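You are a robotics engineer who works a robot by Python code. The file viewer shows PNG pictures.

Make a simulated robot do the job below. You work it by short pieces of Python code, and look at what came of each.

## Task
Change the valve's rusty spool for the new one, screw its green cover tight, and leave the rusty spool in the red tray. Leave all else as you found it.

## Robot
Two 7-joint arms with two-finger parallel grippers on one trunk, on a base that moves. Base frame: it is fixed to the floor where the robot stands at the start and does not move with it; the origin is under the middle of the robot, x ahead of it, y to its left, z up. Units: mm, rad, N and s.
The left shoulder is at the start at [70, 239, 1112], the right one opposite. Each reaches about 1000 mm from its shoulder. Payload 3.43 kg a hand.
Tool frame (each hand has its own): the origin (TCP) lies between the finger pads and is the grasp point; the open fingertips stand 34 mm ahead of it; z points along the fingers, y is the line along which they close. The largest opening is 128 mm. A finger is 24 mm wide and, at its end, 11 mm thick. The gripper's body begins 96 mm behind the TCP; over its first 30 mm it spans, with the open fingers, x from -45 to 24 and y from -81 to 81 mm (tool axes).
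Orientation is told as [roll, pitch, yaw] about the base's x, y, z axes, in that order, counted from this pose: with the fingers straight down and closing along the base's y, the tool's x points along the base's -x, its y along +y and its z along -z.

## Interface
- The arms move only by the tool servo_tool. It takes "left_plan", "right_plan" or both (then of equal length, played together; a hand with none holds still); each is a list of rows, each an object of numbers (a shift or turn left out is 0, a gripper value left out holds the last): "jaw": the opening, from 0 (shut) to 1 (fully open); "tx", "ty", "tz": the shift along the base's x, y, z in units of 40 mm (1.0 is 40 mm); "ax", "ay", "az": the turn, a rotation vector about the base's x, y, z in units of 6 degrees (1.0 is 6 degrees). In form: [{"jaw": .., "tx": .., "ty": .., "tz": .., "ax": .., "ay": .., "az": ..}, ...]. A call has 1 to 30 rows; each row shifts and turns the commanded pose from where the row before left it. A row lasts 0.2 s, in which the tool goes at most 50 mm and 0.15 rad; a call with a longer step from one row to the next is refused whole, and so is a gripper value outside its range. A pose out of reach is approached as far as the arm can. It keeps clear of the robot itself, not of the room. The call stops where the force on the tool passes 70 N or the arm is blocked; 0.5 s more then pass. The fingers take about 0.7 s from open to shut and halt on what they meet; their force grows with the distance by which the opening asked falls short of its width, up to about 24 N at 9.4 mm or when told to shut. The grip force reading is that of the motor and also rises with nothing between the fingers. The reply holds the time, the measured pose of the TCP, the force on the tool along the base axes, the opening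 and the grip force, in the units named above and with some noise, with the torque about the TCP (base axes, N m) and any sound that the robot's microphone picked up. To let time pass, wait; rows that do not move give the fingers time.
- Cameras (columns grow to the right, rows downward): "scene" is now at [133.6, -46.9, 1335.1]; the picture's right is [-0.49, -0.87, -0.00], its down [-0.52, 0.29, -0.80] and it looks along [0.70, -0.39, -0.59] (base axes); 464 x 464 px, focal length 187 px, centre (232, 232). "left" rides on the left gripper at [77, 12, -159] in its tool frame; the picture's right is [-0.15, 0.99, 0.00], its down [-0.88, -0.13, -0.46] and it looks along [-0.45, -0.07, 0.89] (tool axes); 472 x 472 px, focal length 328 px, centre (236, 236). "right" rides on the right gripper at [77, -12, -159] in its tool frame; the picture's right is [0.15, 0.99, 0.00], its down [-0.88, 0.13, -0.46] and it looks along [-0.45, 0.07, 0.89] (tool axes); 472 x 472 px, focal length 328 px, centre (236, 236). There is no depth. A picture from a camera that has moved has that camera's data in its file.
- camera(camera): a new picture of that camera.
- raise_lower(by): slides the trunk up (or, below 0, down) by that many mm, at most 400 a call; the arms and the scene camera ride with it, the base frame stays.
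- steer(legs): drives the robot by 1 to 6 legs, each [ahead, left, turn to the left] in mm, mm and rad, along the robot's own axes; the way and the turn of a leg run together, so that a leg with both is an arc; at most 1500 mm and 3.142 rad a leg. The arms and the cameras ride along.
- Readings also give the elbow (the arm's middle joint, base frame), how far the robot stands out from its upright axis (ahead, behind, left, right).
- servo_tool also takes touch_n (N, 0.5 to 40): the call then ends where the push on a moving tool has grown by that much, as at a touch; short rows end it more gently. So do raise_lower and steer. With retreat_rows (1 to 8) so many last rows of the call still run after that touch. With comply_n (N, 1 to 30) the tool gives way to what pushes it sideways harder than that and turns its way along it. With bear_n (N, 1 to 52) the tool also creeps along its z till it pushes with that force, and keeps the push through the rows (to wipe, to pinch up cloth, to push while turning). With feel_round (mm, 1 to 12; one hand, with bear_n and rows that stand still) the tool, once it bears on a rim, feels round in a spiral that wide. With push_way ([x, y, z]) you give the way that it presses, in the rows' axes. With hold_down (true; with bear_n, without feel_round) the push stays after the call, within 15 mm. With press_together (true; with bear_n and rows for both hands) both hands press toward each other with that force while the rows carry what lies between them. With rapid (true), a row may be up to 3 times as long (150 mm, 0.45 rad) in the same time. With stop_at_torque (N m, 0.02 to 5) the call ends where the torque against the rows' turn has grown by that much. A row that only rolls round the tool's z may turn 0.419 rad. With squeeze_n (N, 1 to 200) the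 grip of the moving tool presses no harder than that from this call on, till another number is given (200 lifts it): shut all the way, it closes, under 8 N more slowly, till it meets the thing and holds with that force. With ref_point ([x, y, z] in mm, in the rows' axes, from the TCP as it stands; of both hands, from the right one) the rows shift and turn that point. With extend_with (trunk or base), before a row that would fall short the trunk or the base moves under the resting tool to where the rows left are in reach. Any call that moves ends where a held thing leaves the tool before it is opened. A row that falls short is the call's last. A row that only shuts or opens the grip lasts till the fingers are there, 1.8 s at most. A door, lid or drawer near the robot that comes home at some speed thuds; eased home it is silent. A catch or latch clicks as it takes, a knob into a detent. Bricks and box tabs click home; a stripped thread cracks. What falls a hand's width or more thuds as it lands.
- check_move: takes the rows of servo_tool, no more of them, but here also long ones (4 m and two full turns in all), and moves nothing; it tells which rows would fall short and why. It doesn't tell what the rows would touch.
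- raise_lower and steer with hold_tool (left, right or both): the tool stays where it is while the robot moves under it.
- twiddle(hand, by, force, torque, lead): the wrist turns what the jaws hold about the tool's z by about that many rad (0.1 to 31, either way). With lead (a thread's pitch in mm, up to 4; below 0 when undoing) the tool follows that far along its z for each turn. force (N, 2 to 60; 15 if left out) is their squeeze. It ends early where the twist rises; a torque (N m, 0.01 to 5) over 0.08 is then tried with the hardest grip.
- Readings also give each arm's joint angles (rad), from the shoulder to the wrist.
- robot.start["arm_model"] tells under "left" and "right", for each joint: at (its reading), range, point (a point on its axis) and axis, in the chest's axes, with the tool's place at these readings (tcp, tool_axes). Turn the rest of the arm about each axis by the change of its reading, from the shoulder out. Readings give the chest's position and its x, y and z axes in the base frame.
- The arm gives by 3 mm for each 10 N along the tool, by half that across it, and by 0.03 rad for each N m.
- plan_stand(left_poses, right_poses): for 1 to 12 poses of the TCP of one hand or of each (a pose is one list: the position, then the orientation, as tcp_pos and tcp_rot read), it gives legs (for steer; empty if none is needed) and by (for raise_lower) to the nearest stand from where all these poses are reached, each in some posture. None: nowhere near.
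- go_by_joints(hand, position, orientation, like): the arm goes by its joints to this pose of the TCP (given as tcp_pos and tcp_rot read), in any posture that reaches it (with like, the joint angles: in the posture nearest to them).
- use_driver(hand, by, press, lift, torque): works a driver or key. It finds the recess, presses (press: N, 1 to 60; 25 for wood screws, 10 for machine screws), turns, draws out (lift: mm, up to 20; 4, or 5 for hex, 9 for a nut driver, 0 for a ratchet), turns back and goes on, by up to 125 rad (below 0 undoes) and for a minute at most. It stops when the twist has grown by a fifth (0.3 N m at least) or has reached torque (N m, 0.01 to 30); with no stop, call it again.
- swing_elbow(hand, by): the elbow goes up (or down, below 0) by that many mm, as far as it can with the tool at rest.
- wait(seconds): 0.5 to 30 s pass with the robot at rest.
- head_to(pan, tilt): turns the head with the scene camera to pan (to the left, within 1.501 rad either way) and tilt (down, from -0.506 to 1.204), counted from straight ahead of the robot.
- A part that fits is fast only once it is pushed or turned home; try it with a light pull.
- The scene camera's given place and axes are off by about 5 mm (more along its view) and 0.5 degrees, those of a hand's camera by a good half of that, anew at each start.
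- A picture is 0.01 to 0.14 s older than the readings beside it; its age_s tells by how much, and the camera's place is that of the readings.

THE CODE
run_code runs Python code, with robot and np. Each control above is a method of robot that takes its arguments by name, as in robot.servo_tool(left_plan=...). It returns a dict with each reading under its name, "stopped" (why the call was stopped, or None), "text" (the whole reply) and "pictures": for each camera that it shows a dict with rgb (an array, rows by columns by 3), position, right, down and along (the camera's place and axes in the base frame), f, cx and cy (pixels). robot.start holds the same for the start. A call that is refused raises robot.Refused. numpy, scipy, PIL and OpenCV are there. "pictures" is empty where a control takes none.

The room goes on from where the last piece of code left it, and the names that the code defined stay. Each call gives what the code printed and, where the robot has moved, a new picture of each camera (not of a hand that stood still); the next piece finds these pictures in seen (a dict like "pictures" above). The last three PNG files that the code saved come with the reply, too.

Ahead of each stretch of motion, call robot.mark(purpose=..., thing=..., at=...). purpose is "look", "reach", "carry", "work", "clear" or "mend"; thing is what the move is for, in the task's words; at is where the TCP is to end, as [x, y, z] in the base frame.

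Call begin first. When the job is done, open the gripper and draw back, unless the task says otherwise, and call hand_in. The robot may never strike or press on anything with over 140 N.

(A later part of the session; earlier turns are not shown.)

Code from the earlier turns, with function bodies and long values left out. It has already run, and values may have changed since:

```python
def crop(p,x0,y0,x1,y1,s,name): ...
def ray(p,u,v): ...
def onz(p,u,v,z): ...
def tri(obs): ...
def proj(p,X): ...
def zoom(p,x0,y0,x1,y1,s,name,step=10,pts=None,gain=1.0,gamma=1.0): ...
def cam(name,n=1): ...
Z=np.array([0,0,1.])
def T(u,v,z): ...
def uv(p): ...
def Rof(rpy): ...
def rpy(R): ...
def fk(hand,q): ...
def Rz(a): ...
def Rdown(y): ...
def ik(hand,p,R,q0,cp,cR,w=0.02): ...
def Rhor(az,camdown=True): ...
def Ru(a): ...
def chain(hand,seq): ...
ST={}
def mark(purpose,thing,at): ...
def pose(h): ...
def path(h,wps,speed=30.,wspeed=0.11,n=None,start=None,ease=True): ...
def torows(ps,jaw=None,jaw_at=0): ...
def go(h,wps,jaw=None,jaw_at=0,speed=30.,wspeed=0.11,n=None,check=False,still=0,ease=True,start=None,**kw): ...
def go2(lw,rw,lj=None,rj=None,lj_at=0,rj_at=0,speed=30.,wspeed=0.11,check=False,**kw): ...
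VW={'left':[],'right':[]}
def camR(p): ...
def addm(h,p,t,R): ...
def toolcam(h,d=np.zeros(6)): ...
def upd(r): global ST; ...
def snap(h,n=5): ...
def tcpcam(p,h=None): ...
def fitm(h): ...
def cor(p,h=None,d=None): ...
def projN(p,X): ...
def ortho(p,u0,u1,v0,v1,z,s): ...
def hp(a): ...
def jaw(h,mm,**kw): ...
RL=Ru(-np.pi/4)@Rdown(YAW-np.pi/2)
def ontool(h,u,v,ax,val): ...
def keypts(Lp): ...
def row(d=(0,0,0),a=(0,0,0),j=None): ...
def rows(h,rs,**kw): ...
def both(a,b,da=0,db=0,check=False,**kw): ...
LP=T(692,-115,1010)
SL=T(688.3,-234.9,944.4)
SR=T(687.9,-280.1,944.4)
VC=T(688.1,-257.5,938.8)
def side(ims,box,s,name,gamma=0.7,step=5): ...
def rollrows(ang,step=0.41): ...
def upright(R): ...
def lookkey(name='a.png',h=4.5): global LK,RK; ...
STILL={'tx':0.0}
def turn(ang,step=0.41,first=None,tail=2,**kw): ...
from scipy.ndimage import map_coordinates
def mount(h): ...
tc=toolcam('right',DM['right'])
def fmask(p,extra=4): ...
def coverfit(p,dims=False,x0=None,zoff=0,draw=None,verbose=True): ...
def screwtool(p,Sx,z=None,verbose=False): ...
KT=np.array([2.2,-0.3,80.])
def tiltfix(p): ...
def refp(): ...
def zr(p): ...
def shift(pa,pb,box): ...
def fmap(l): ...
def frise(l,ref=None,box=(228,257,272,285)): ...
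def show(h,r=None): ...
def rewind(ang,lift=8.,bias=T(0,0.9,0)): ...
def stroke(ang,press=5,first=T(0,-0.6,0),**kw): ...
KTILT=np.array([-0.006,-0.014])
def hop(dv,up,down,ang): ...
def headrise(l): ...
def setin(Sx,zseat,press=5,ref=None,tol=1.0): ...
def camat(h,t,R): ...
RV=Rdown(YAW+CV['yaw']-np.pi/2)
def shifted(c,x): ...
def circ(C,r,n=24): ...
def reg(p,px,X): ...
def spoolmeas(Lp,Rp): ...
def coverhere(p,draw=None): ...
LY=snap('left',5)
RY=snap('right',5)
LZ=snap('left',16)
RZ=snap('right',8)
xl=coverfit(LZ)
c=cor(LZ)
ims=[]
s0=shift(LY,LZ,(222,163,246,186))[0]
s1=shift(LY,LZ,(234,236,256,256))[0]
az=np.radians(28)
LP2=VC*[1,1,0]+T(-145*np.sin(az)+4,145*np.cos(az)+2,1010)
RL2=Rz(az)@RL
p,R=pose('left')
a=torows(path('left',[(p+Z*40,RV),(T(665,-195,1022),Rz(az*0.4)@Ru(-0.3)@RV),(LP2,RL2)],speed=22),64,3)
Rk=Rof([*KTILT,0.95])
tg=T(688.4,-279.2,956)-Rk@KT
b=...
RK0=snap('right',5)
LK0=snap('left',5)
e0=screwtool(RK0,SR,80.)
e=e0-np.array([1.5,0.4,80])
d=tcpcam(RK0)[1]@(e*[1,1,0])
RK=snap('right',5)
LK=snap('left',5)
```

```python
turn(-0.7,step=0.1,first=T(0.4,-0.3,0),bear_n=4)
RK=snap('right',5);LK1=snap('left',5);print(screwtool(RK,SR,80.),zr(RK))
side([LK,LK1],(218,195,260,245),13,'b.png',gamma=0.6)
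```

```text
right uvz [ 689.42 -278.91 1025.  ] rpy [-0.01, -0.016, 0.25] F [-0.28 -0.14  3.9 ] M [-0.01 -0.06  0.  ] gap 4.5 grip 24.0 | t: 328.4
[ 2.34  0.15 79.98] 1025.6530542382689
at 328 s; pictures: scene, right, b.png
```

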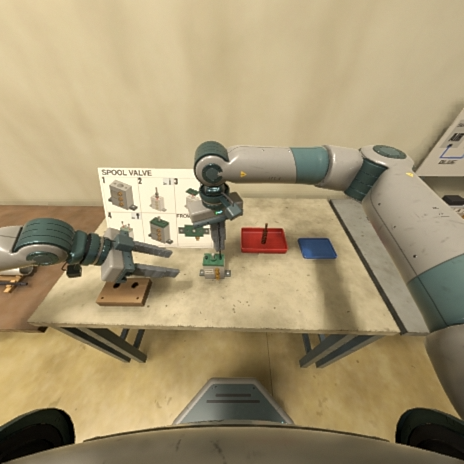

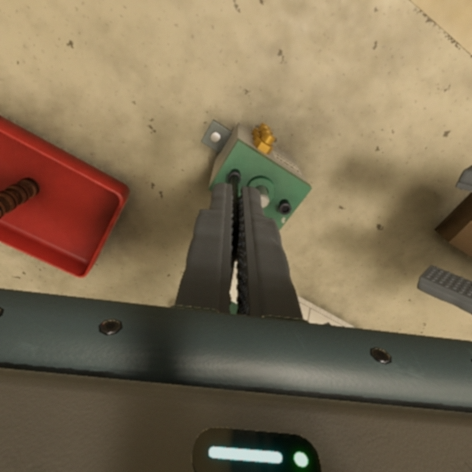

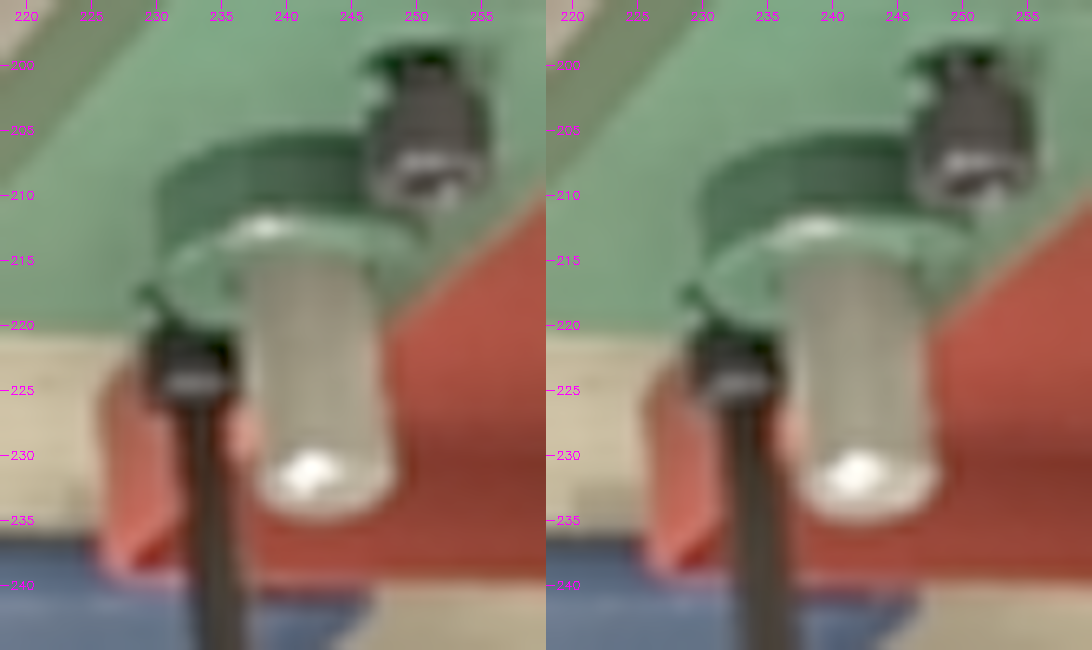

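```python
LS=[LK1]
turn(-4.7,bear_n=5,stop_at_torque=0.2)
RK=snap('right',3);LK=snap('left',5);zs=zr(RK);print('END',zs,screwtool(RK,SR,80.));LS.append(LK)
side(LS,(218,205,250,240),14,'b.png',gamma=0.6)
```

```text
right uvz [ 686.61 -279.03 1024.2 ] rpy [-0.009, -0.016, 1.836] F [0.34 1.06 4.1 ] M [-0.    0.03 -0.01] gap 4.5 grip 23.6 | t: 332.5
END 1024.36408957479 [ 1.69  0.27 79.98]
at 332 s; pictures: scene, right, b.png
```

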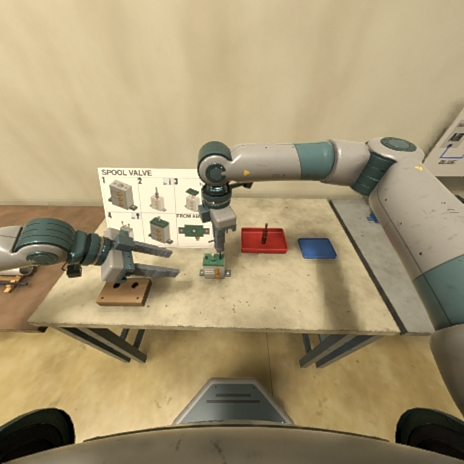

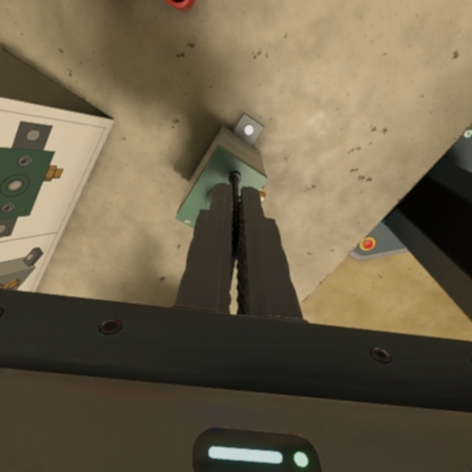

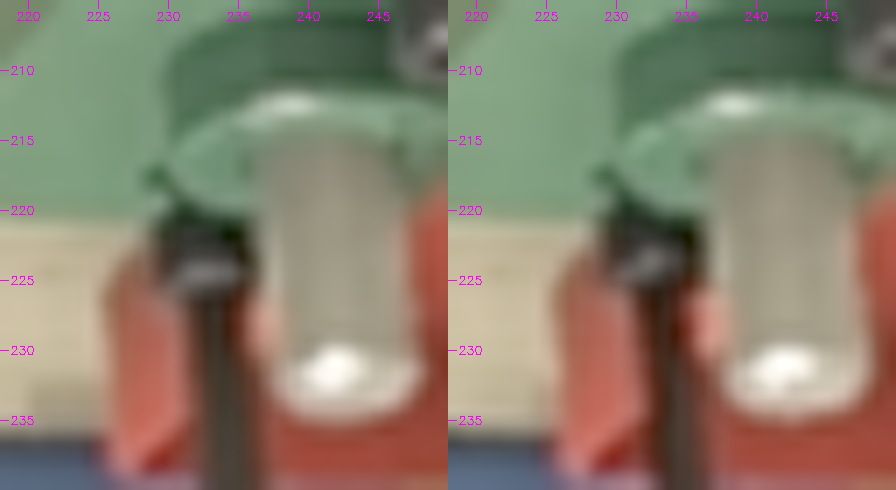

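```python
REFR=np.array([1.9,0.4,80])
for i in range(2):
    rewind(5.26,bias=T(0,-0.3,0))
    z=setin(SR,zs,ref=REFR)
    if z>zs+1.8: print('not seated');break
    turn(-5.26,bear_n=5,stop_at_torque=0.2)
    RK=snap('right',3);LK=snap('left',5);zs=zr(RK);print('END',zs,screwtool(RK,SR,80.));LS.append(LK)
    if ST['stopped']: break
side(LS,(222,205,246,240),12,'b.png',gamma=0.6)
```

```text
right uvz [ 689.57 -279.89 1031.2 ] rpy [-0.001, -0.01, 0.81] F [-0.9  -0.04  0.5 ] M [ 0.01 -0.02  0.03] gap 4.5 grip 24.6 | t: 336.5
  aim error [-0.52  1.69] z 1031.5
right uvz [ 687.77 -277.34 1031.4 ] rpy [-0.001, -0.01, 0.808] F [ 0.84 -0.18 -0.4 ] M [-0.03  0.01 -0.01] gap 4.5 grip 23.6 | t: 337.2
  aim error [ 0.2  -0.44] z 1031.5
right uvz [ 687.75 -278.55 1024.9 ] rpy [-0.002, -0.01, 0.808] F [ 0.56 -1.03  5.9 ] M [-0.03 -0.01  0.03] gap 4.5 grip 23.9 | t: 338.5
  set: z 1024.7 expected 1024.4 screw at [1.87 0.59]
right uvz [ 686.83 -279.2  1024.2 ] rpy [-0.004, -0.009, 1.838] F [ 0.44 -1.55  4.9 ] M [-0.11 -0.04  0.02] gap 4.5 grip 24.3 | t: 342.9
END 1024.544418379654 [ 1.46  0.25 79.99]
right uvz [ 688.77 -279.31 1029.9 ] rpy [-0.006, -0.013, 0.804] F [ 0.55 -0.32  1.  ] M [ 0.01  0.   -0.01] gap 4.5 grip 24.1 | t: 347.0
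  aim error [-0.24  0.63] z 1029.6
right uvz [ 687.94 -279.13 1023.9 ] rpy [-0.006, -0.013, 0.804] F [-1.03 -0.56  6.5 ] M [-0.03 -0.02 -0.01] gap 4.5 grip 24.3 | t: 348.3
  set: z 1024.3 expected 1024.5 screw at [1.72 0.8 ]
right uvz [ 686.69 -278.91 1023.4 ] rpy [-0.01, -0.019, 1.835] F [-0.75 -0.42  4.4 ] M [-0.05 -0.01  0.05] gap 4.5 grip 23.7 | t: 352.7
END 1023.4482313968176 [ 1.65  0.24 79.98]
at 353 s; pictures: scene, b.png
```

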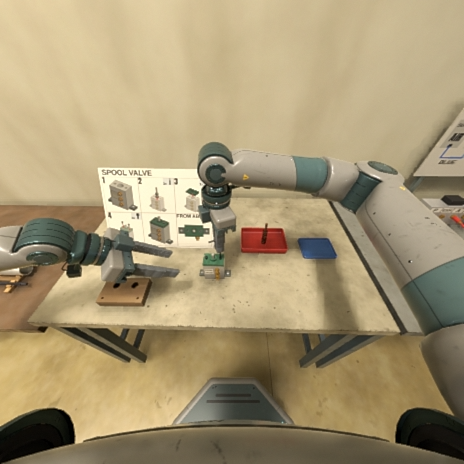

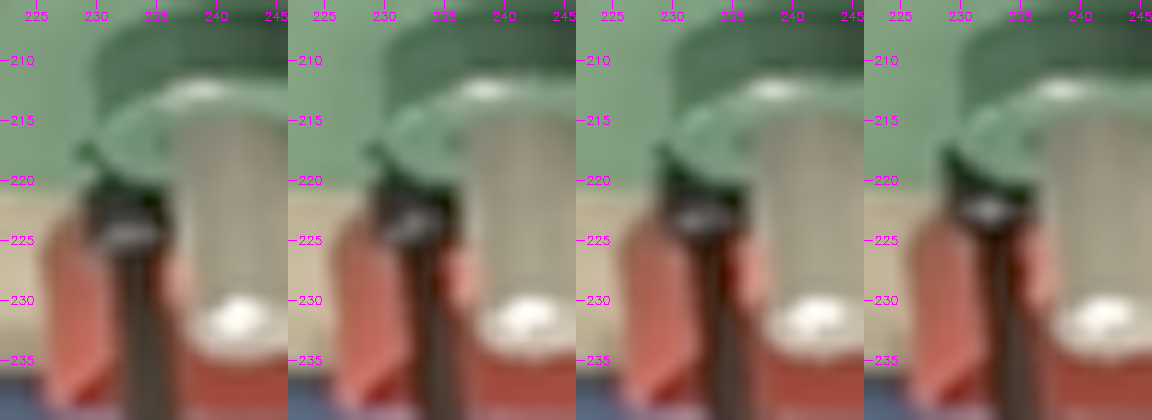

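```python
YR=ST['right_tcp_rot'][2];ZRS=zs
mark('work','cover screw',SL+Z*82)
rows('right',hop(46,30,16.5,5.29),ref_point=refp())
RK=snap('right',8);LK=snap('left',8)
print(screwtool(RK,SL,80.,verbose=True),zr(RK),rpy(tcpcam(RK)[1])*1000,ST['right_joint angles'])
zoom(RK,210,150,262,205,15,'a.png',gamma=0.6,step=5,pts=[proj(tc,KT+[0,0,zr(RK)-1029.5])])
zoom(LK,225,190,275,245,16,'b.png',gamma=0.7,step=5)
```

```text
right uvz [ 686.66 -231.89 1034.4 ] rpy [-0.007, -0.013, 0.837] F [ 0.18  0.13 -0.3 ] M [-0.02  0.02  0.01] gap 4.5 grip 24.4 | t: 357.8
cover off [-1.17  0.3   0.01] n 150 rms 0.22
[ 3.05 -1.72 79.99] 1034.594265166204 [ -8.33 -11.33 832.45] [1.56, 0.094, -1.419, 1.777, -1.569, 1.716, -2.433]
at 358 s; pictures: scene, right, a.png, b.png
```

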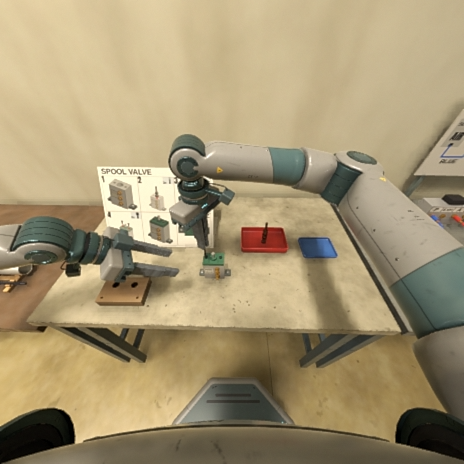

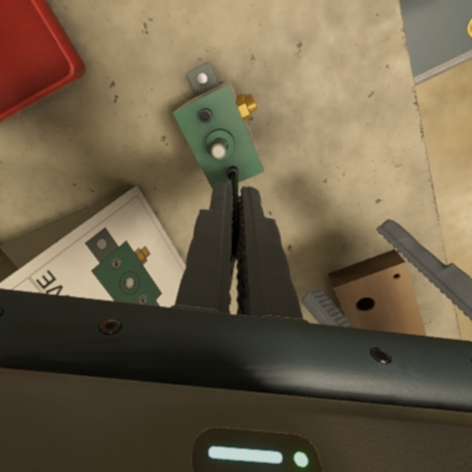

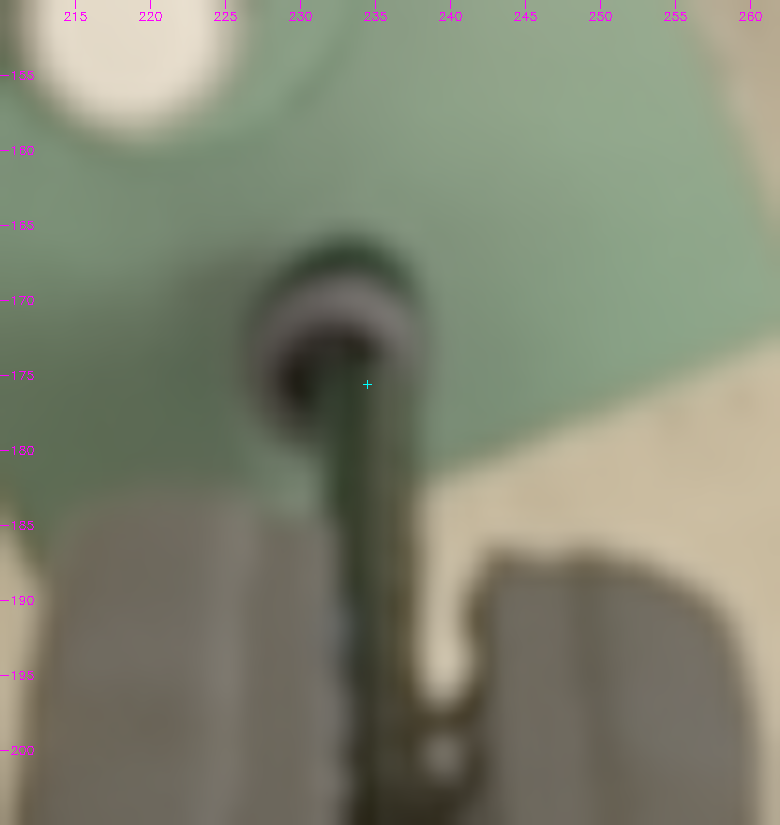

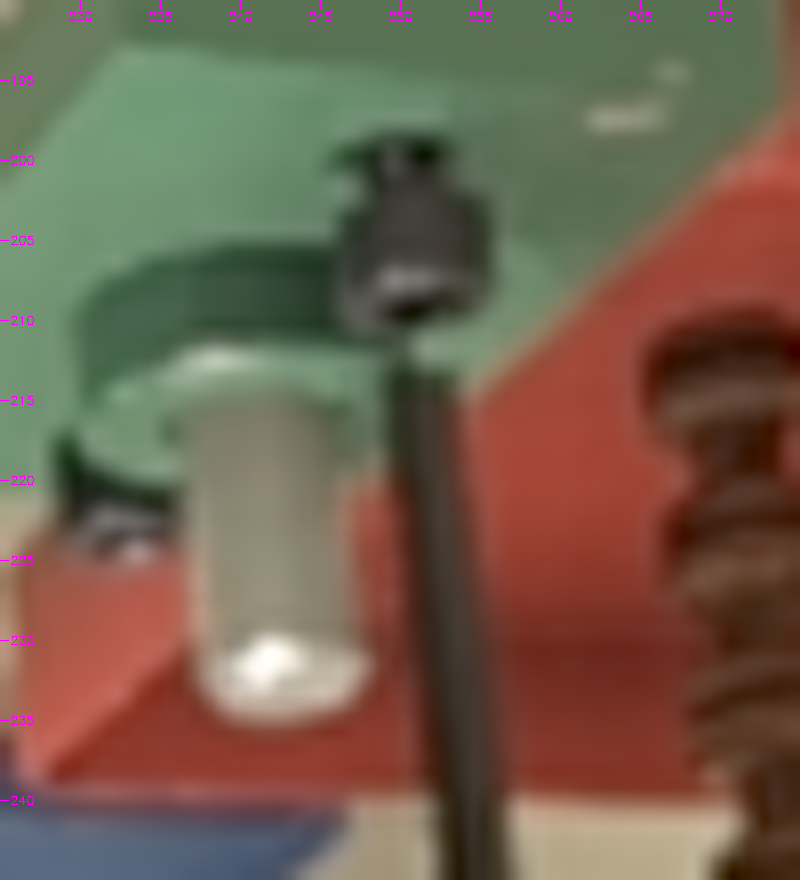

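```python
REFL=np.array([2.15,0.2,80])
z=setin(SL,1026,press=4,ref=REFL)
LS=[snap('left',4)]
done=0
if z>1027.5:
    turn(-0.7,step=0.1,bear_n=4);done=0.7;z=zr(snap('right',3));print(z)
if z<1027.5:
    turn(-5.26+done,bear_n=5,stop_at_torque=0.2)
    RK=snap('right',3);LK=snap('left',5);zs=zr(RK);print('END',zs,screwtool(RK,SL,80.));LS.append(LK)
side(LS,(238,192,264,222),14,'b.png',gamma=0.6)
```

```text
aim error [ 0.91 -1.93] z 1034.6
right uvz [ 687.69 -232.65 1035.4 ] rpy [-0.007, -0.013, 0.833] F [-0.1  -0.01 -0.1 ] M [-0.03 -0.03  0.01] gap 4.5 grip 24.2 | t: 358.7
  aim error [-0.22 -0.2 ] z 1035.7
right uvz [ 688.01 -232.09 1027.3 ] rpy [-0.007, -0.011, 0.843] F [-0.14  0.28  0.  ] M [0.05 0.04 0.  ] gap 4.5 grip 24.4 | t: 360.4
  set: z 1027.5 expected 1026 screw at [2.91 0.22]
right uvz [ 685.86 -232.62 1025.3 ] rpy [-0.009, -0.011, 1.86] F [0.06 0.92 3.7 ] M [-0.05 -0.03  0.07] gap 4.5 grip 23.6 | t: 364.8
END 1025.6339997300902 [ 2.4   0.87 79.97]
at 365 s; pictures: scene, right, b.png
```

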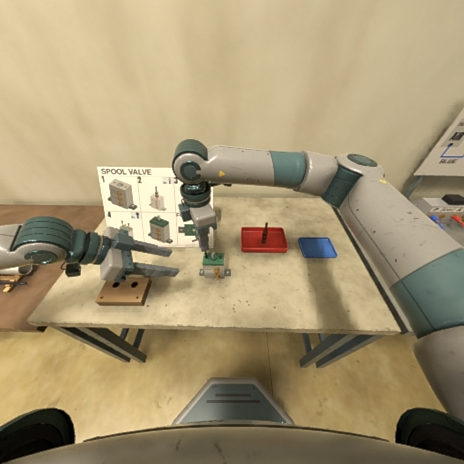

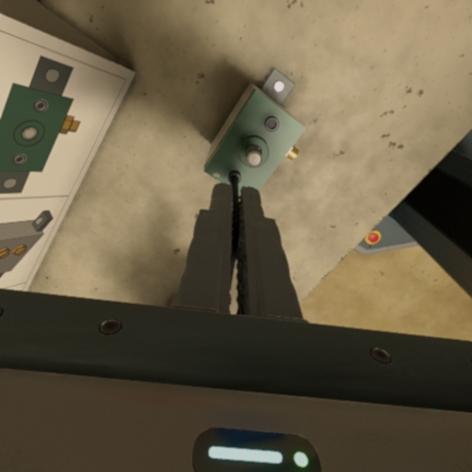

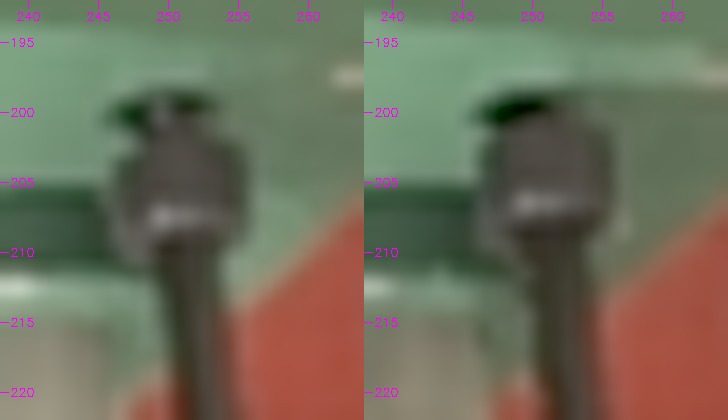

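```python
REFL=np.array([2.6,0.2,80])
for i in range(3):
    rewind(5.26,bias=T(0,0.1,0))
    z=setin(SL,zs,ref=REFL)
    if z>zs+1.8: print('not seated');break
    turn(-5.26,step=0.41 if i<2 else 0.25,bear_n=5,stop_at_torque=0.15)
    RK=snap('right',3);LK=snap('left',5);zs=zr(RK);print('END',zs,screwtool(RK,SL,80.));LS.append(LK)
    if ST['stopped']: break
side(LS,(240,192,262,222),11,'b.png',gamma=0.6)
```

```text
right uvz [ 688.36 -231.73 1030.3 ] rpy [-0.003, -0.015, 0.836] F [-0.39 -0.77 -0.3 ] M [ 0.01 -0.01  0.02] gap 4.5 grip 24.0 | t: 368.9
  aim error [ 0.32 -0.13] z 1030.2
right uvz [ 687.82 -233.54 1025.8 ] rpy [-0.005, -0.016, 0.836] F [-0.03  0.2   6.1 ] M [ 0.01 -0.02  0.03] gap 4.5 grip 24.4 | t: 370.2
  set: z 1025.5 expected 1025.6 screw at [3.06 0.14]
right uvz [ 687.33 -233.61 1024.4 ] rpy [-0.007, -0.013, 1.865] F [-0.01  0.1   5.  ] M [ 0.01  0.1  -0.02] gap 4.5 grip 24.5 | t: 374.7
END 1024.1973569955028 [ 2.51  1.01 79.97]
right uvz [ 687.63 -232.25 1031.1 ] rpy [-0.006, -0.018, 0.839] F [-0.08 -0.11 -0.3 ] M [ 0.    0.   -0.03] gap 4.5 grip 23.8 | t: 378.8
  aim error [-0.01 -1.  ] z 1031.7
right uvz [ 688.13 -231.57 1024.4 ] rpy [-0.004, -0.02, 0.838] F [0.4  0.67 3.8 ] M [0.01 0.02 0.  ] gap 4.5 grip 23.9 | t: 380.2
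  set: z 1023.9 expected 1024.2 screw at [3.22 0.27]
right uvz [ 688.32 -233.46 1024.5 ] rpy [0.0, -0.017, 1.866] F [-0.91  0.67  5.1 ] M [0.01 0.08 0.  ] gap 4.5 grip 23.7 | t: 384.6
END 1023.9453260825105 [ 2.42  1.02 79.97]
right uvz [ 688.83 -232.17 1030.  ] rpy [-0.004, -0.01, 0.836] F [-0.51  0.02  0.  ] M [0.01 0.   0.01] gap 4.5 grip 24.2 | t: 388.6
  aim error [ 0.06 -0.16] z 1029.3
right uvz [ 687.41 -232.79 1023.7 ] rpy [-0.009, -0.011, 0.836] F [ 0.42 -0.75  6.  ] M [0.01 0.04 0.01] gap 4.5 grip 24.1 | t: 390.0
  set: z 1022.8 expected 1023.9 screw at [3.19 0.27]
right uvz [ 687.2  -233.43 1023.4 ] rpy [-0.011, -0.017, 1.869] F [0.17 1.54 4.6 ] M [ 0.13 -0.02  0.01] gap 4.5 grip 24.1 | t: 395.2
END 1023.6052968788435 [ 2.33  0.79 79.97]
at 395 s; pictures: scene, b.png
```

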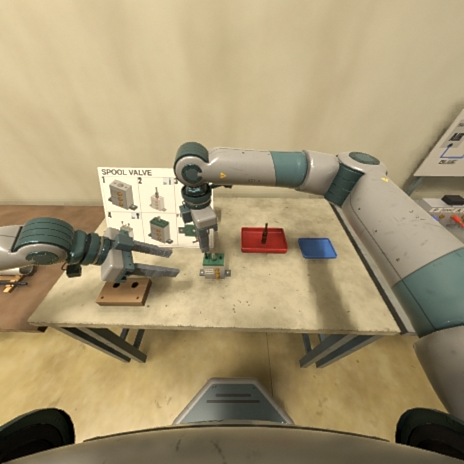

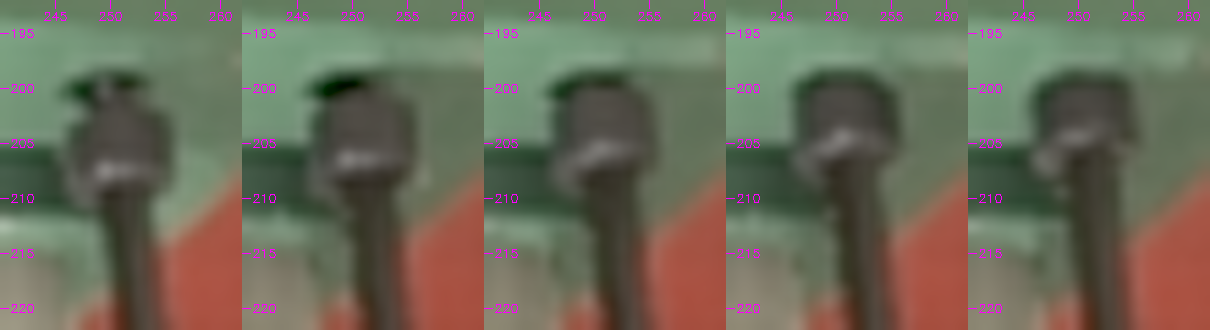

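```python
REFL=np.array([2.9,0.2,80])
rewind(5.26,bias=T(0,0.1,0))
z=setin(SL,zs,ref=REFL)
if z<zs+1.8:
    turn(-5.26,step=0.2,tail=1,bear_n=6,stop_at_torque=0.13)
    RK=snap('right',3);LK=snap('left',5);zs=zr(RK);print('END',zs,screwtool(RK,SL,80.),ST['right_joint angles']);LS.append(LK)
side(LS[-4:],(240,192,262,222),12,'b.png',gamma=0.6)
```

```text
right uvz [ 688.28 -232.56 1029.3 ] rpy [-0.003, -0.01, 0.837] F [-0.18 -0.13 -0.3 ] M [-0.01  0.01  0.  ] gap 4.5 grip 23.5 | t: 399.3
  aim error [-1.07 -0.38] z 1029.3
right uvz [ 689.14 -232.22 1027.9 ] rpy [-0.003, -0.01, 0.837] F [ 0.58 -0.52 -0.4 ] M [ 0.01 -0.01 -0.01] gap 4.5 grip 24.3 | t: 399.9
  aim error [-0.28  0.51] z 1027.8
right uvz [ 688.4  -231.32 1022.6 ] rpy [-0.005, -0.01, 0.837] F [0.34 0.46 4.2 ] M [-0.05 -0.02  0.01] gap 4.5 grip 24.3 | t: 401.3
  set: z 1023.0 expected 1023.6 screw at [3.04 0.05]
right uvz [ 686.06 -232.59 1022.1 ] rpy [-0.003, -0.013, 2.6] F [-0.27 -0.24  0.8 ] M [-0.03  0.02  0.01] gap 4.5 grip 23.5 | t: 406.9 | stopped in row 26 (right hand): the torque grew by the amount asked; the commanded pose is now the measured one
END 1022.3166283981805 [ 2.24  0.87 79.97] [1.543, 0.103, -1.44, 1.77, -1.566, 1.689, 2.07]
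at 407 s; pictures: scene, right, b.png
```

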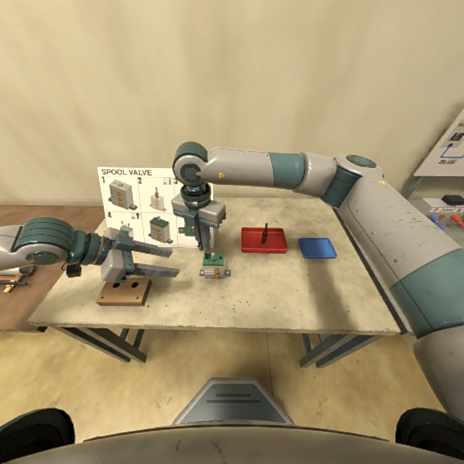

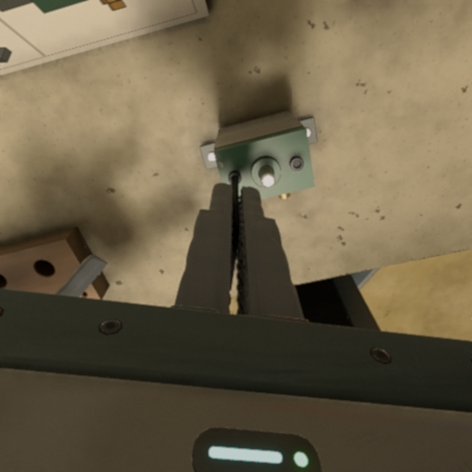

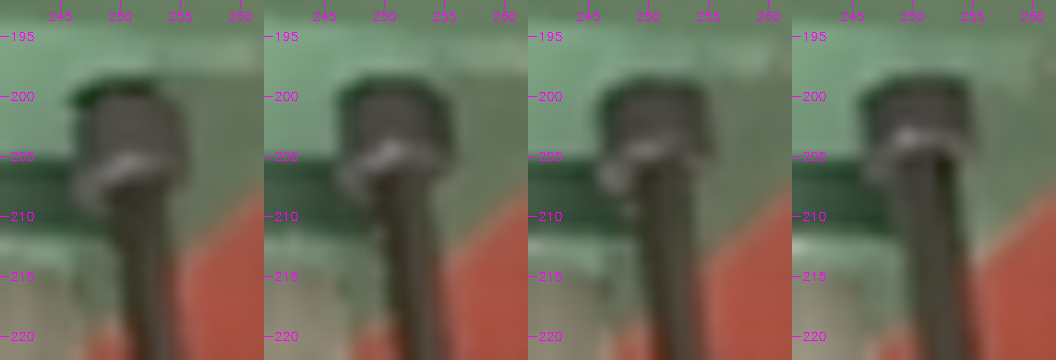

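```python
def tighten(lim,n=10,da=0.05,press=8):
    peak=0
    for i in range(n):
        rows('right',[row(a=(0,0,-da))]+[STILL]*2,ref_point=refp(),bear_n=press)
        m=ST['right_wrist_torque'][2];peak=max(peak,m)
        if m>lim or ST['right_finger_gap']>6 or (peak>0.2 and m<peak*0.6) or ST['stopped']: break
    return peak
tighten(0.3,n=8)
RK=snap('right',3);LK=snap('left',5);LS.append(LK)
side(LS[-3:],(230,188,272,240),9,'b.png',gamma=0.6)
```

```text
right uvz [ 686.03 -232.39 1022.  ] rpy [-0.001, -0.014, 2.574] F [-0.97 -0.96  9.6 ] M [-0.09  0.06  0.03] gap 4.5 grip 24.0 | t: 407.9
right uvz [ 686.   -232.19 1022.  ] rpy [-0.001, -0.013, 2.528] F [-0.82  0.08  7.2 ] M [-0.06  0.02  0.07] gap 4.5 grip 24.2 | t: 408.7
right uvz [ 685.9  -232.21 1022.  ] rpy [-0.003, -0.011, 2.476] F [-0.52  0.12  8.5 ] M [-0.06  0.02  0.04] gap 4.5 grip 24.1 | t: 409.5
right uvz [ 686.   -232.19 1022.  ] rpy [-0.004, -0.012, 2.427] F [ 0.03 -0.2   8.  ] M [0.02 0.01 0.2 ] gap 4.5 grip 24.1 | t: 410.3
right uvz [ 685.99 -232.09 1022.  ] rpy [-0.004, -0.013, 2.383] F [-0.94 -0.45  8.5 ] M [-0.01  0.03  0.25] gap 4.9 grip 24.6 | t: 411.2
right uvz [ 686.72 -233.6  1022.4 ] rpy [-0.005, -0.012, 2.335] F [ 0.35 -0.96  8.4 ] M [ 0.02 -0.02  0.3 ] gap 5.0 grip 23.7 | t: 412.0
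right uvz [ 686.82 -233.59 1022.4 ] rpy [-0.005, -0.015, 2.283] F [ 0.27 -0.46  7.7 ] M [-0.    0.02  0.28] gap 4.8 grip 24.0 | t: 412.8
right uvz [ 686.8  -233.49 1022.4 ] rpy [-0.007, -0.015, 2.238] F [-0.97 -0.96  6.7 ] M [0.02 0.04 0.33] gap 4.9 grip 24.1 | t: 413.6
at 414 s; pictures: scene, right, b.png
```

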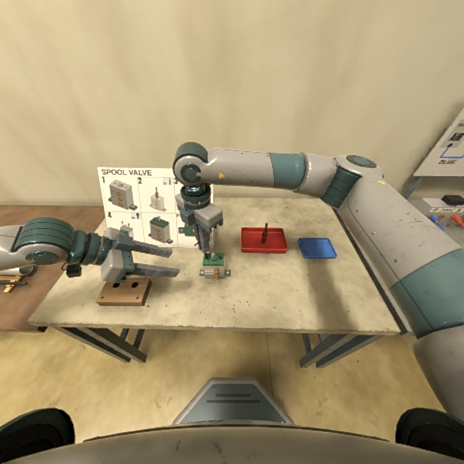

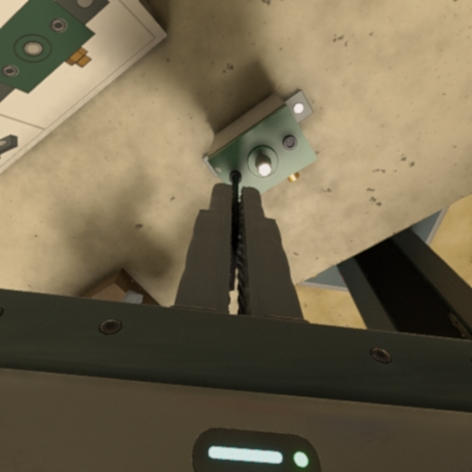

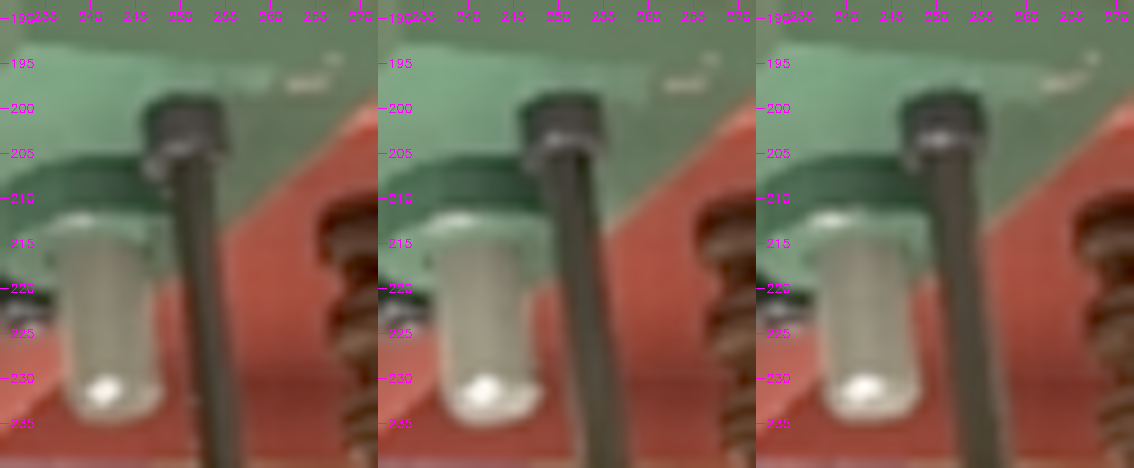

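```python
RK=snap('right',8)
side([VW['right'][-3],RK],(205,160,270,320),7,'a.png',gamma=0.55,step=10)
side(LS[-2:],(190,235,310,320),5,'b.png',gamma=0.6,step=10)
print([proj(tc,(-32,y,-11)) for y in (0,2,4,6)])
```

```text
[array([225.35, 289.26]), array([229.02, 289.7 ]), array([232.69, 290.13]), array([236.36, 290.56])]
at 414 s; pictures: a.png, b.png
```

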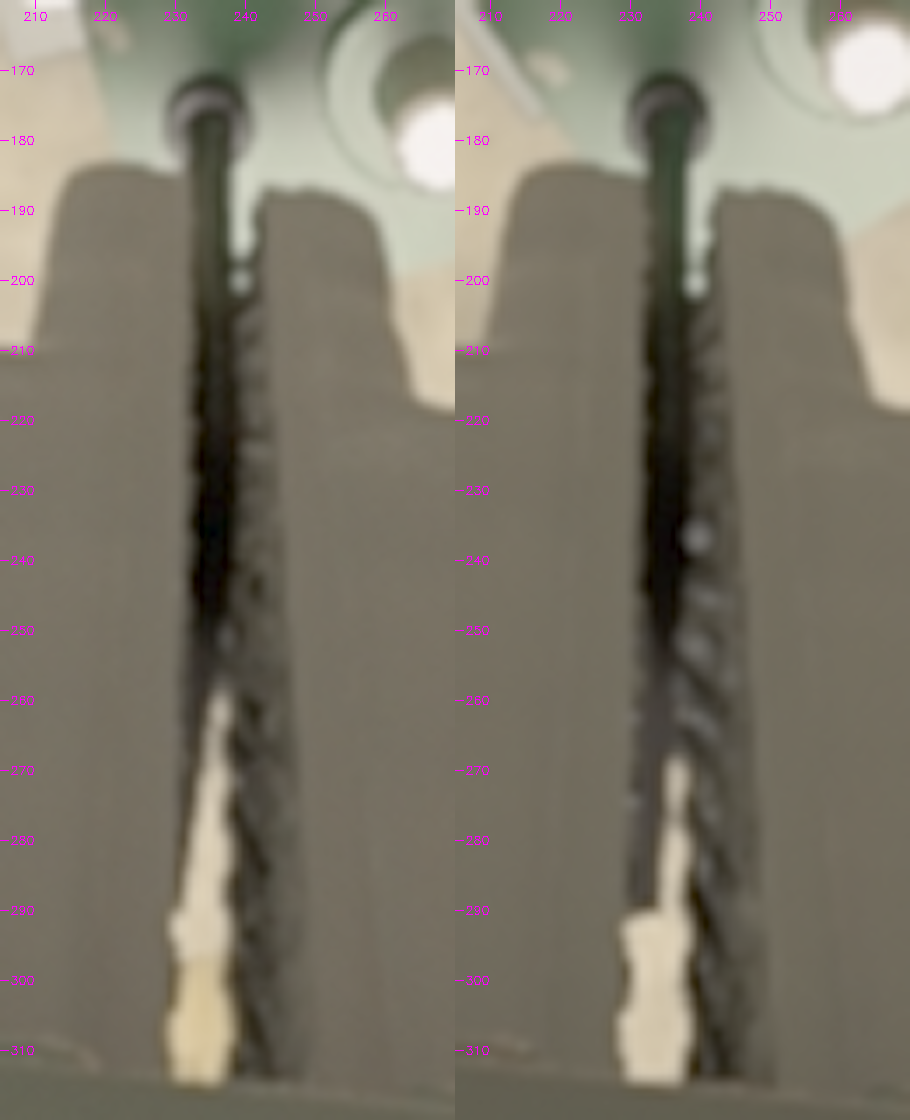

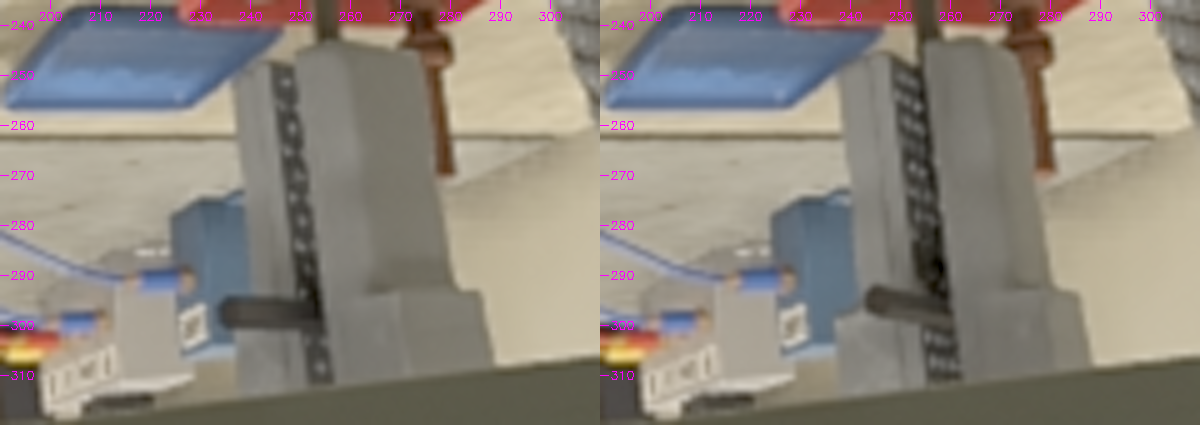

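```python
print(ST['right_joint angles'])
tighten(0.55,n=5,da=0.07)
RK=snap('right',8)
side([VW['right'][-2],RK],(205,160,270,320),7,'a.png',gamma=0.55,step=10)
print(ST['right_joint angles'])
```

```text
[1.541, 0.105, -1.44, 1.775, -1.573, 1.686, 2.435]
right uvz [ 686.73 -233.7  1022.4 ] rpy [-0.011, -0.016, 2.171] F [-0.49 -0.07  7.3 ] M [0.12 0.06 0.38] gap 4.9 grip 24.1 | t: 414.4
right uvz [ 686.71 -233.5  1022.3 ] rpy [-0.014, -0.016, 2.096] F [1.38 0.21 7.3 ] M [ 0.16 -0.03  0.4 ] gap 5.4 grip 24.3 | t: 415.3
right uvz [ 686.62 -233.62 1022.2 ] rpy [-0.015, -0.017, 2.03] F [ 0.85 -0.28  8.  ] M [ 0.2  -0.05  0.38] gap 6.1 grip 24.0 | t: 416.1
[1.539, 0.108, -1.44, 1.785, -1.581, 1.679, 2.649]
at 416 s; pictures: scene, right, a.png
```

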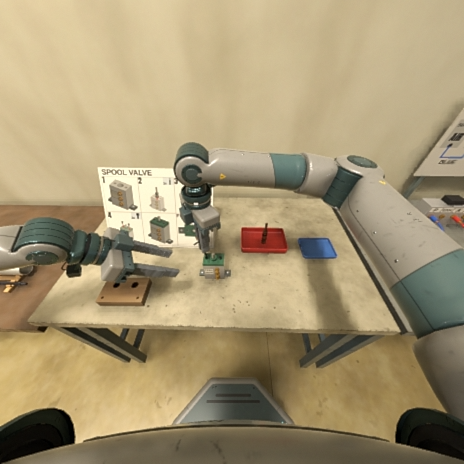

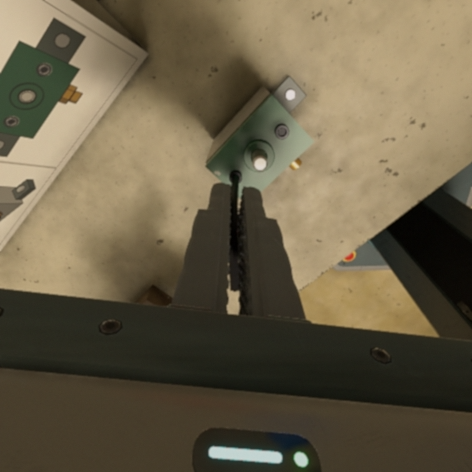

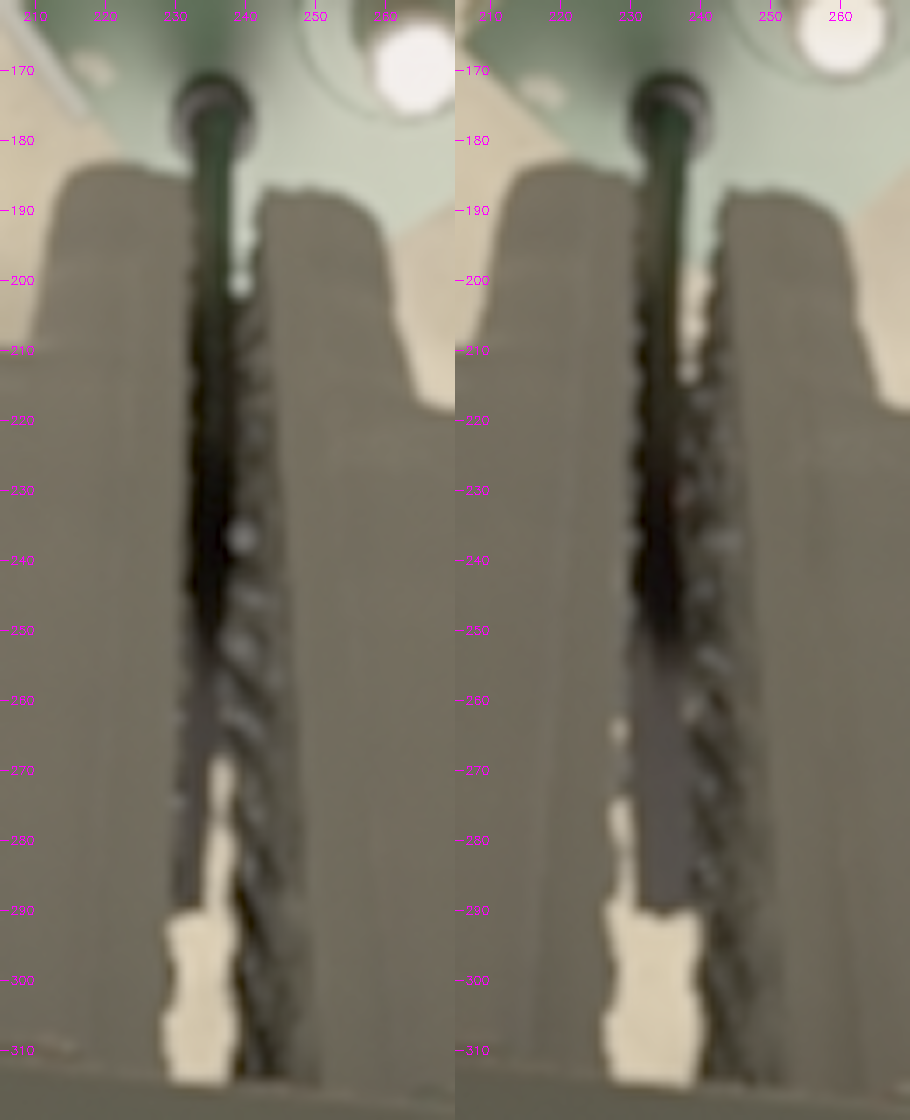

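```python
def lpose(axis,phi,r,z):
    """left hand at 45 deg, its foremost fingertip corner at radius r, azimuth phi (base), height z"""
    e=np.array([np.cos(phi),np.sin(phi),0]);zz=-(e+Z)/np.sqrt(2);xx=(e-Z)/np.sqrt(2);R=np.array([xx,np.cross(zz,xx),zz]).T
    return axis*[1,1,0]+e*r+Z*z-R@np.array([-12,0,34.]),R
t,R=tcpcam(RK);t=(t+pose('right')[0])/2
AX=t+R@np.array([1.0,0,-11]);END=t+R@np.array([-32,5,-11]);phi=np.arctan2(*(END-AX)[1::-1]);print(uv(AX),uv(END),phi)
pre=lpose(AX,phi,46,AX[2]+1);fin=lpose(AX,phi,18,AX[2])
go('left',[pre,fin],check=True)
a=torows(path('left',[pre],speed=14),22)+[STILL]
b=[row(a=(0,0,0.05))]*3
mark('reach','hex key',fin[0])
both(a,b)
RK=snap('right',5);LK=snap('left',5)
t,R=tcpcam(RK);pts=[proj(cor(LK),t+R@np.array(x)) for x in [(-32,0,-11),(-12,0,-11),(-12,2.3,34),(-12,-2.3,34)]];print(pts)
zoom(LK,185,150,295,290,7,'a.png',gamma=0.7,pts=pts)
zoom(RK,190,200,280,320,7,'b.png',gamma=0.6)
```

```text
[ 686.45 -234.3  1033.04] [ 663.56 -210.02 1033.51] 2.17683669525585
6 left hand would fall short: row 2, 3, 4 (row 2: joint 4 at its end (1 is at the shoulder); short by 18.0 mm and 0.07 rad; the last pose is in reach with the trunk moved by -150.0 mm; with extend_with the robot looks for a place from which the rows are in reach)
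left uvz [ 627.33 -133.05 1014.4 ] rpy [-0.014, -0.783, -1.196] F [0.02 0.51 0.4 ] M [-0.    0.02  0.01] gap 22.7 grip 0.2
right uvz [ 686.98 -233.97 1022.2 ] rpy [-0.013, -0.013, 2.115] F [3.   0.25 8.3 ] M [ 0.02 -0.12  0.24] gap 5.2 grip 24.4 | t: 417.0 | left hand out of reach, approached as far as the arm can: row 2 (row 2: joint 4 at its end (1 is at the shoulder); short by 7.0 mm and 0.035 rad)
[array([249.2 , 289.49]), array([255.14, 292.24]), array([247.11, 240.03]), array([252.3 , 239.17])]
at 417 s; pictures: scene, right, left, a.png, b.png
```

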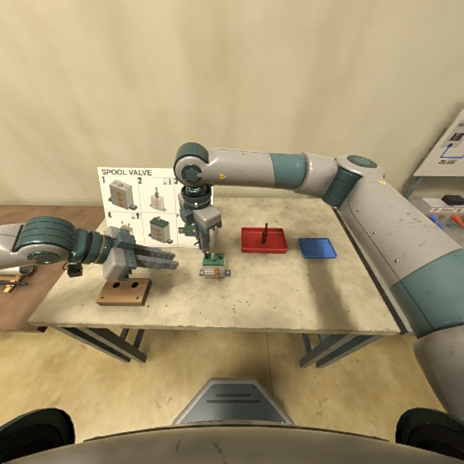

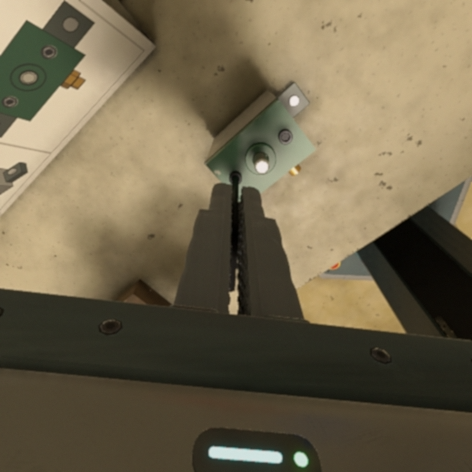

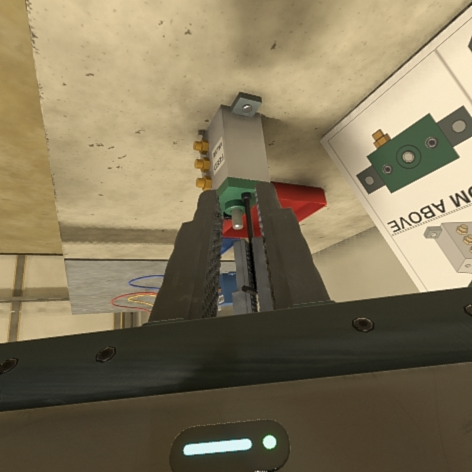

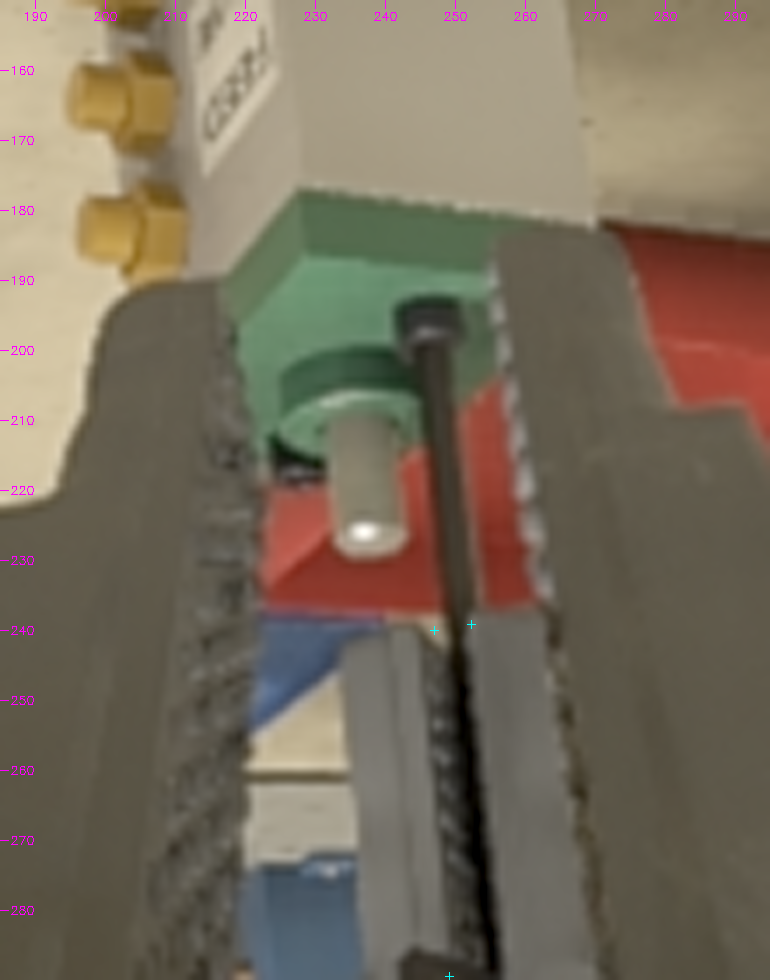

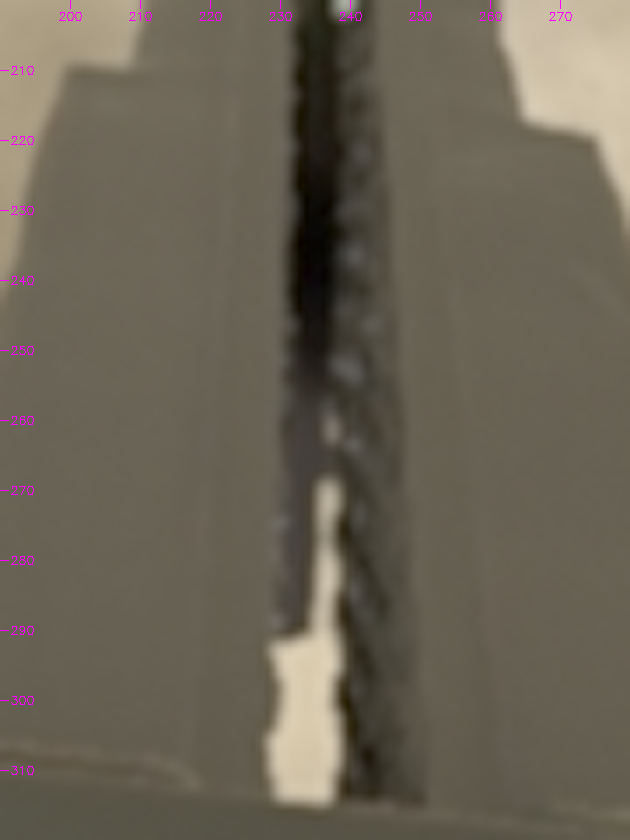

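```python
def lpose(axis,phi,r,z,beta=0.38):
    e=np.array([np.cos(phi),np.sin(phi),0]);up=Z*np.cos(beta)+np.cross(e,Z)*np.sin(beta)
    zz=-(e+up)/np.sqrt(2);xx=(e-up)/np.sqrt(2);R=np.array([xx,np.cross(zz,xx),zz]).T
    return axis*[1,1,0]+e*r+Z*z-R@np.array([-12,0,34.]),R
def shortarm(p,yend):
    t,R=tcpcam(p);t=(t+pose('right')[0])/2
    A=t+R@np.array([1.0,0,-11]);E=t+R@np.array([-32,yend,-11]);return A,E,np.arctan2(*(E-A)[1::-1])
AX,END,phi=shortarm(RK,2.3);print(uv(AX),uv(END),phi)
cp=np.array(ST['chest position']);cR=np.array(ST['chest axes']).T;q0=np.array(ST['left_joint angles']);print(q0)
for beta in (0.25,0.38,0.5):
    for (r_,ph) in ((44,phi),(18,phi),(18,phi-0.9)):
        pp=lpose(AX,ph,r_,AX[2],beta);q,e1,e2,el=ik('left',*pp,q0,cp,cR);print(beta,r_,q,round(e1,1),uv(el))
go('left',[lpose(AX,phi,44,AX[2]),lpose(AX,phi,18,AX[2])],speed=14,check=True)
```

```text
[ 687.09 -233.89 1033.3 ] [ 664.23 -209.99 1033.72] 2.183863698893163
[ 1.52  1.28 -1.67  2.52  1.27 -0.73  0.26]
0.25 44 [ 1.52  1.15 -1.57  2.51  1.24 -0.79  0.76] 2.5 [ 451.3   296.22 1213.54]
0.25 18 [ 1.52  1.08 -1.56  2.49  1.18 -0.82  0.83] 0.0 [ 478.94  280.34 1210.84]
0.25 18 [ 1.38  0.88 -1.34  1.87  2.18 -1.25 -0.73] 0.0 [ 541.21  229.61 1174.43]
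0.38 44 [ 1.53  1.18 -1.6   2.47  1.37 -0.7   0.7 ] 0.0 [ 440.18  301.85 1214.03]
0.38 18 [ 1.52  1.11 -1.59  2.43  1.34 -0.71  0.74] 0.0 [ 467.96  286.96 1211.41]
0.38 18 [ 1.37  0.84 -1.33  1.79  2.24 -1.34 -0.69] 0.0 [ 553.02  217.14 1167.76]
0.5 44 [ 1.52  1.2  -1.62  2.42  1.55 -0.62  0.58] 0.0 [ 432.64  305.36 1211.73]
0.5 18 [ 1.51  1.13 -1.61  2.38  1.51 -0.63  0.63] 0.0 [ 460.26  291.27 1209.58]
0.5 18 [ 1.35  0.8  -1.32  1.71  2.29 -1.42 -0.64] 0.0 [ 563.04  205.38 1160.89]
8 every row is in reach
at 417 s; pictures: scene
```

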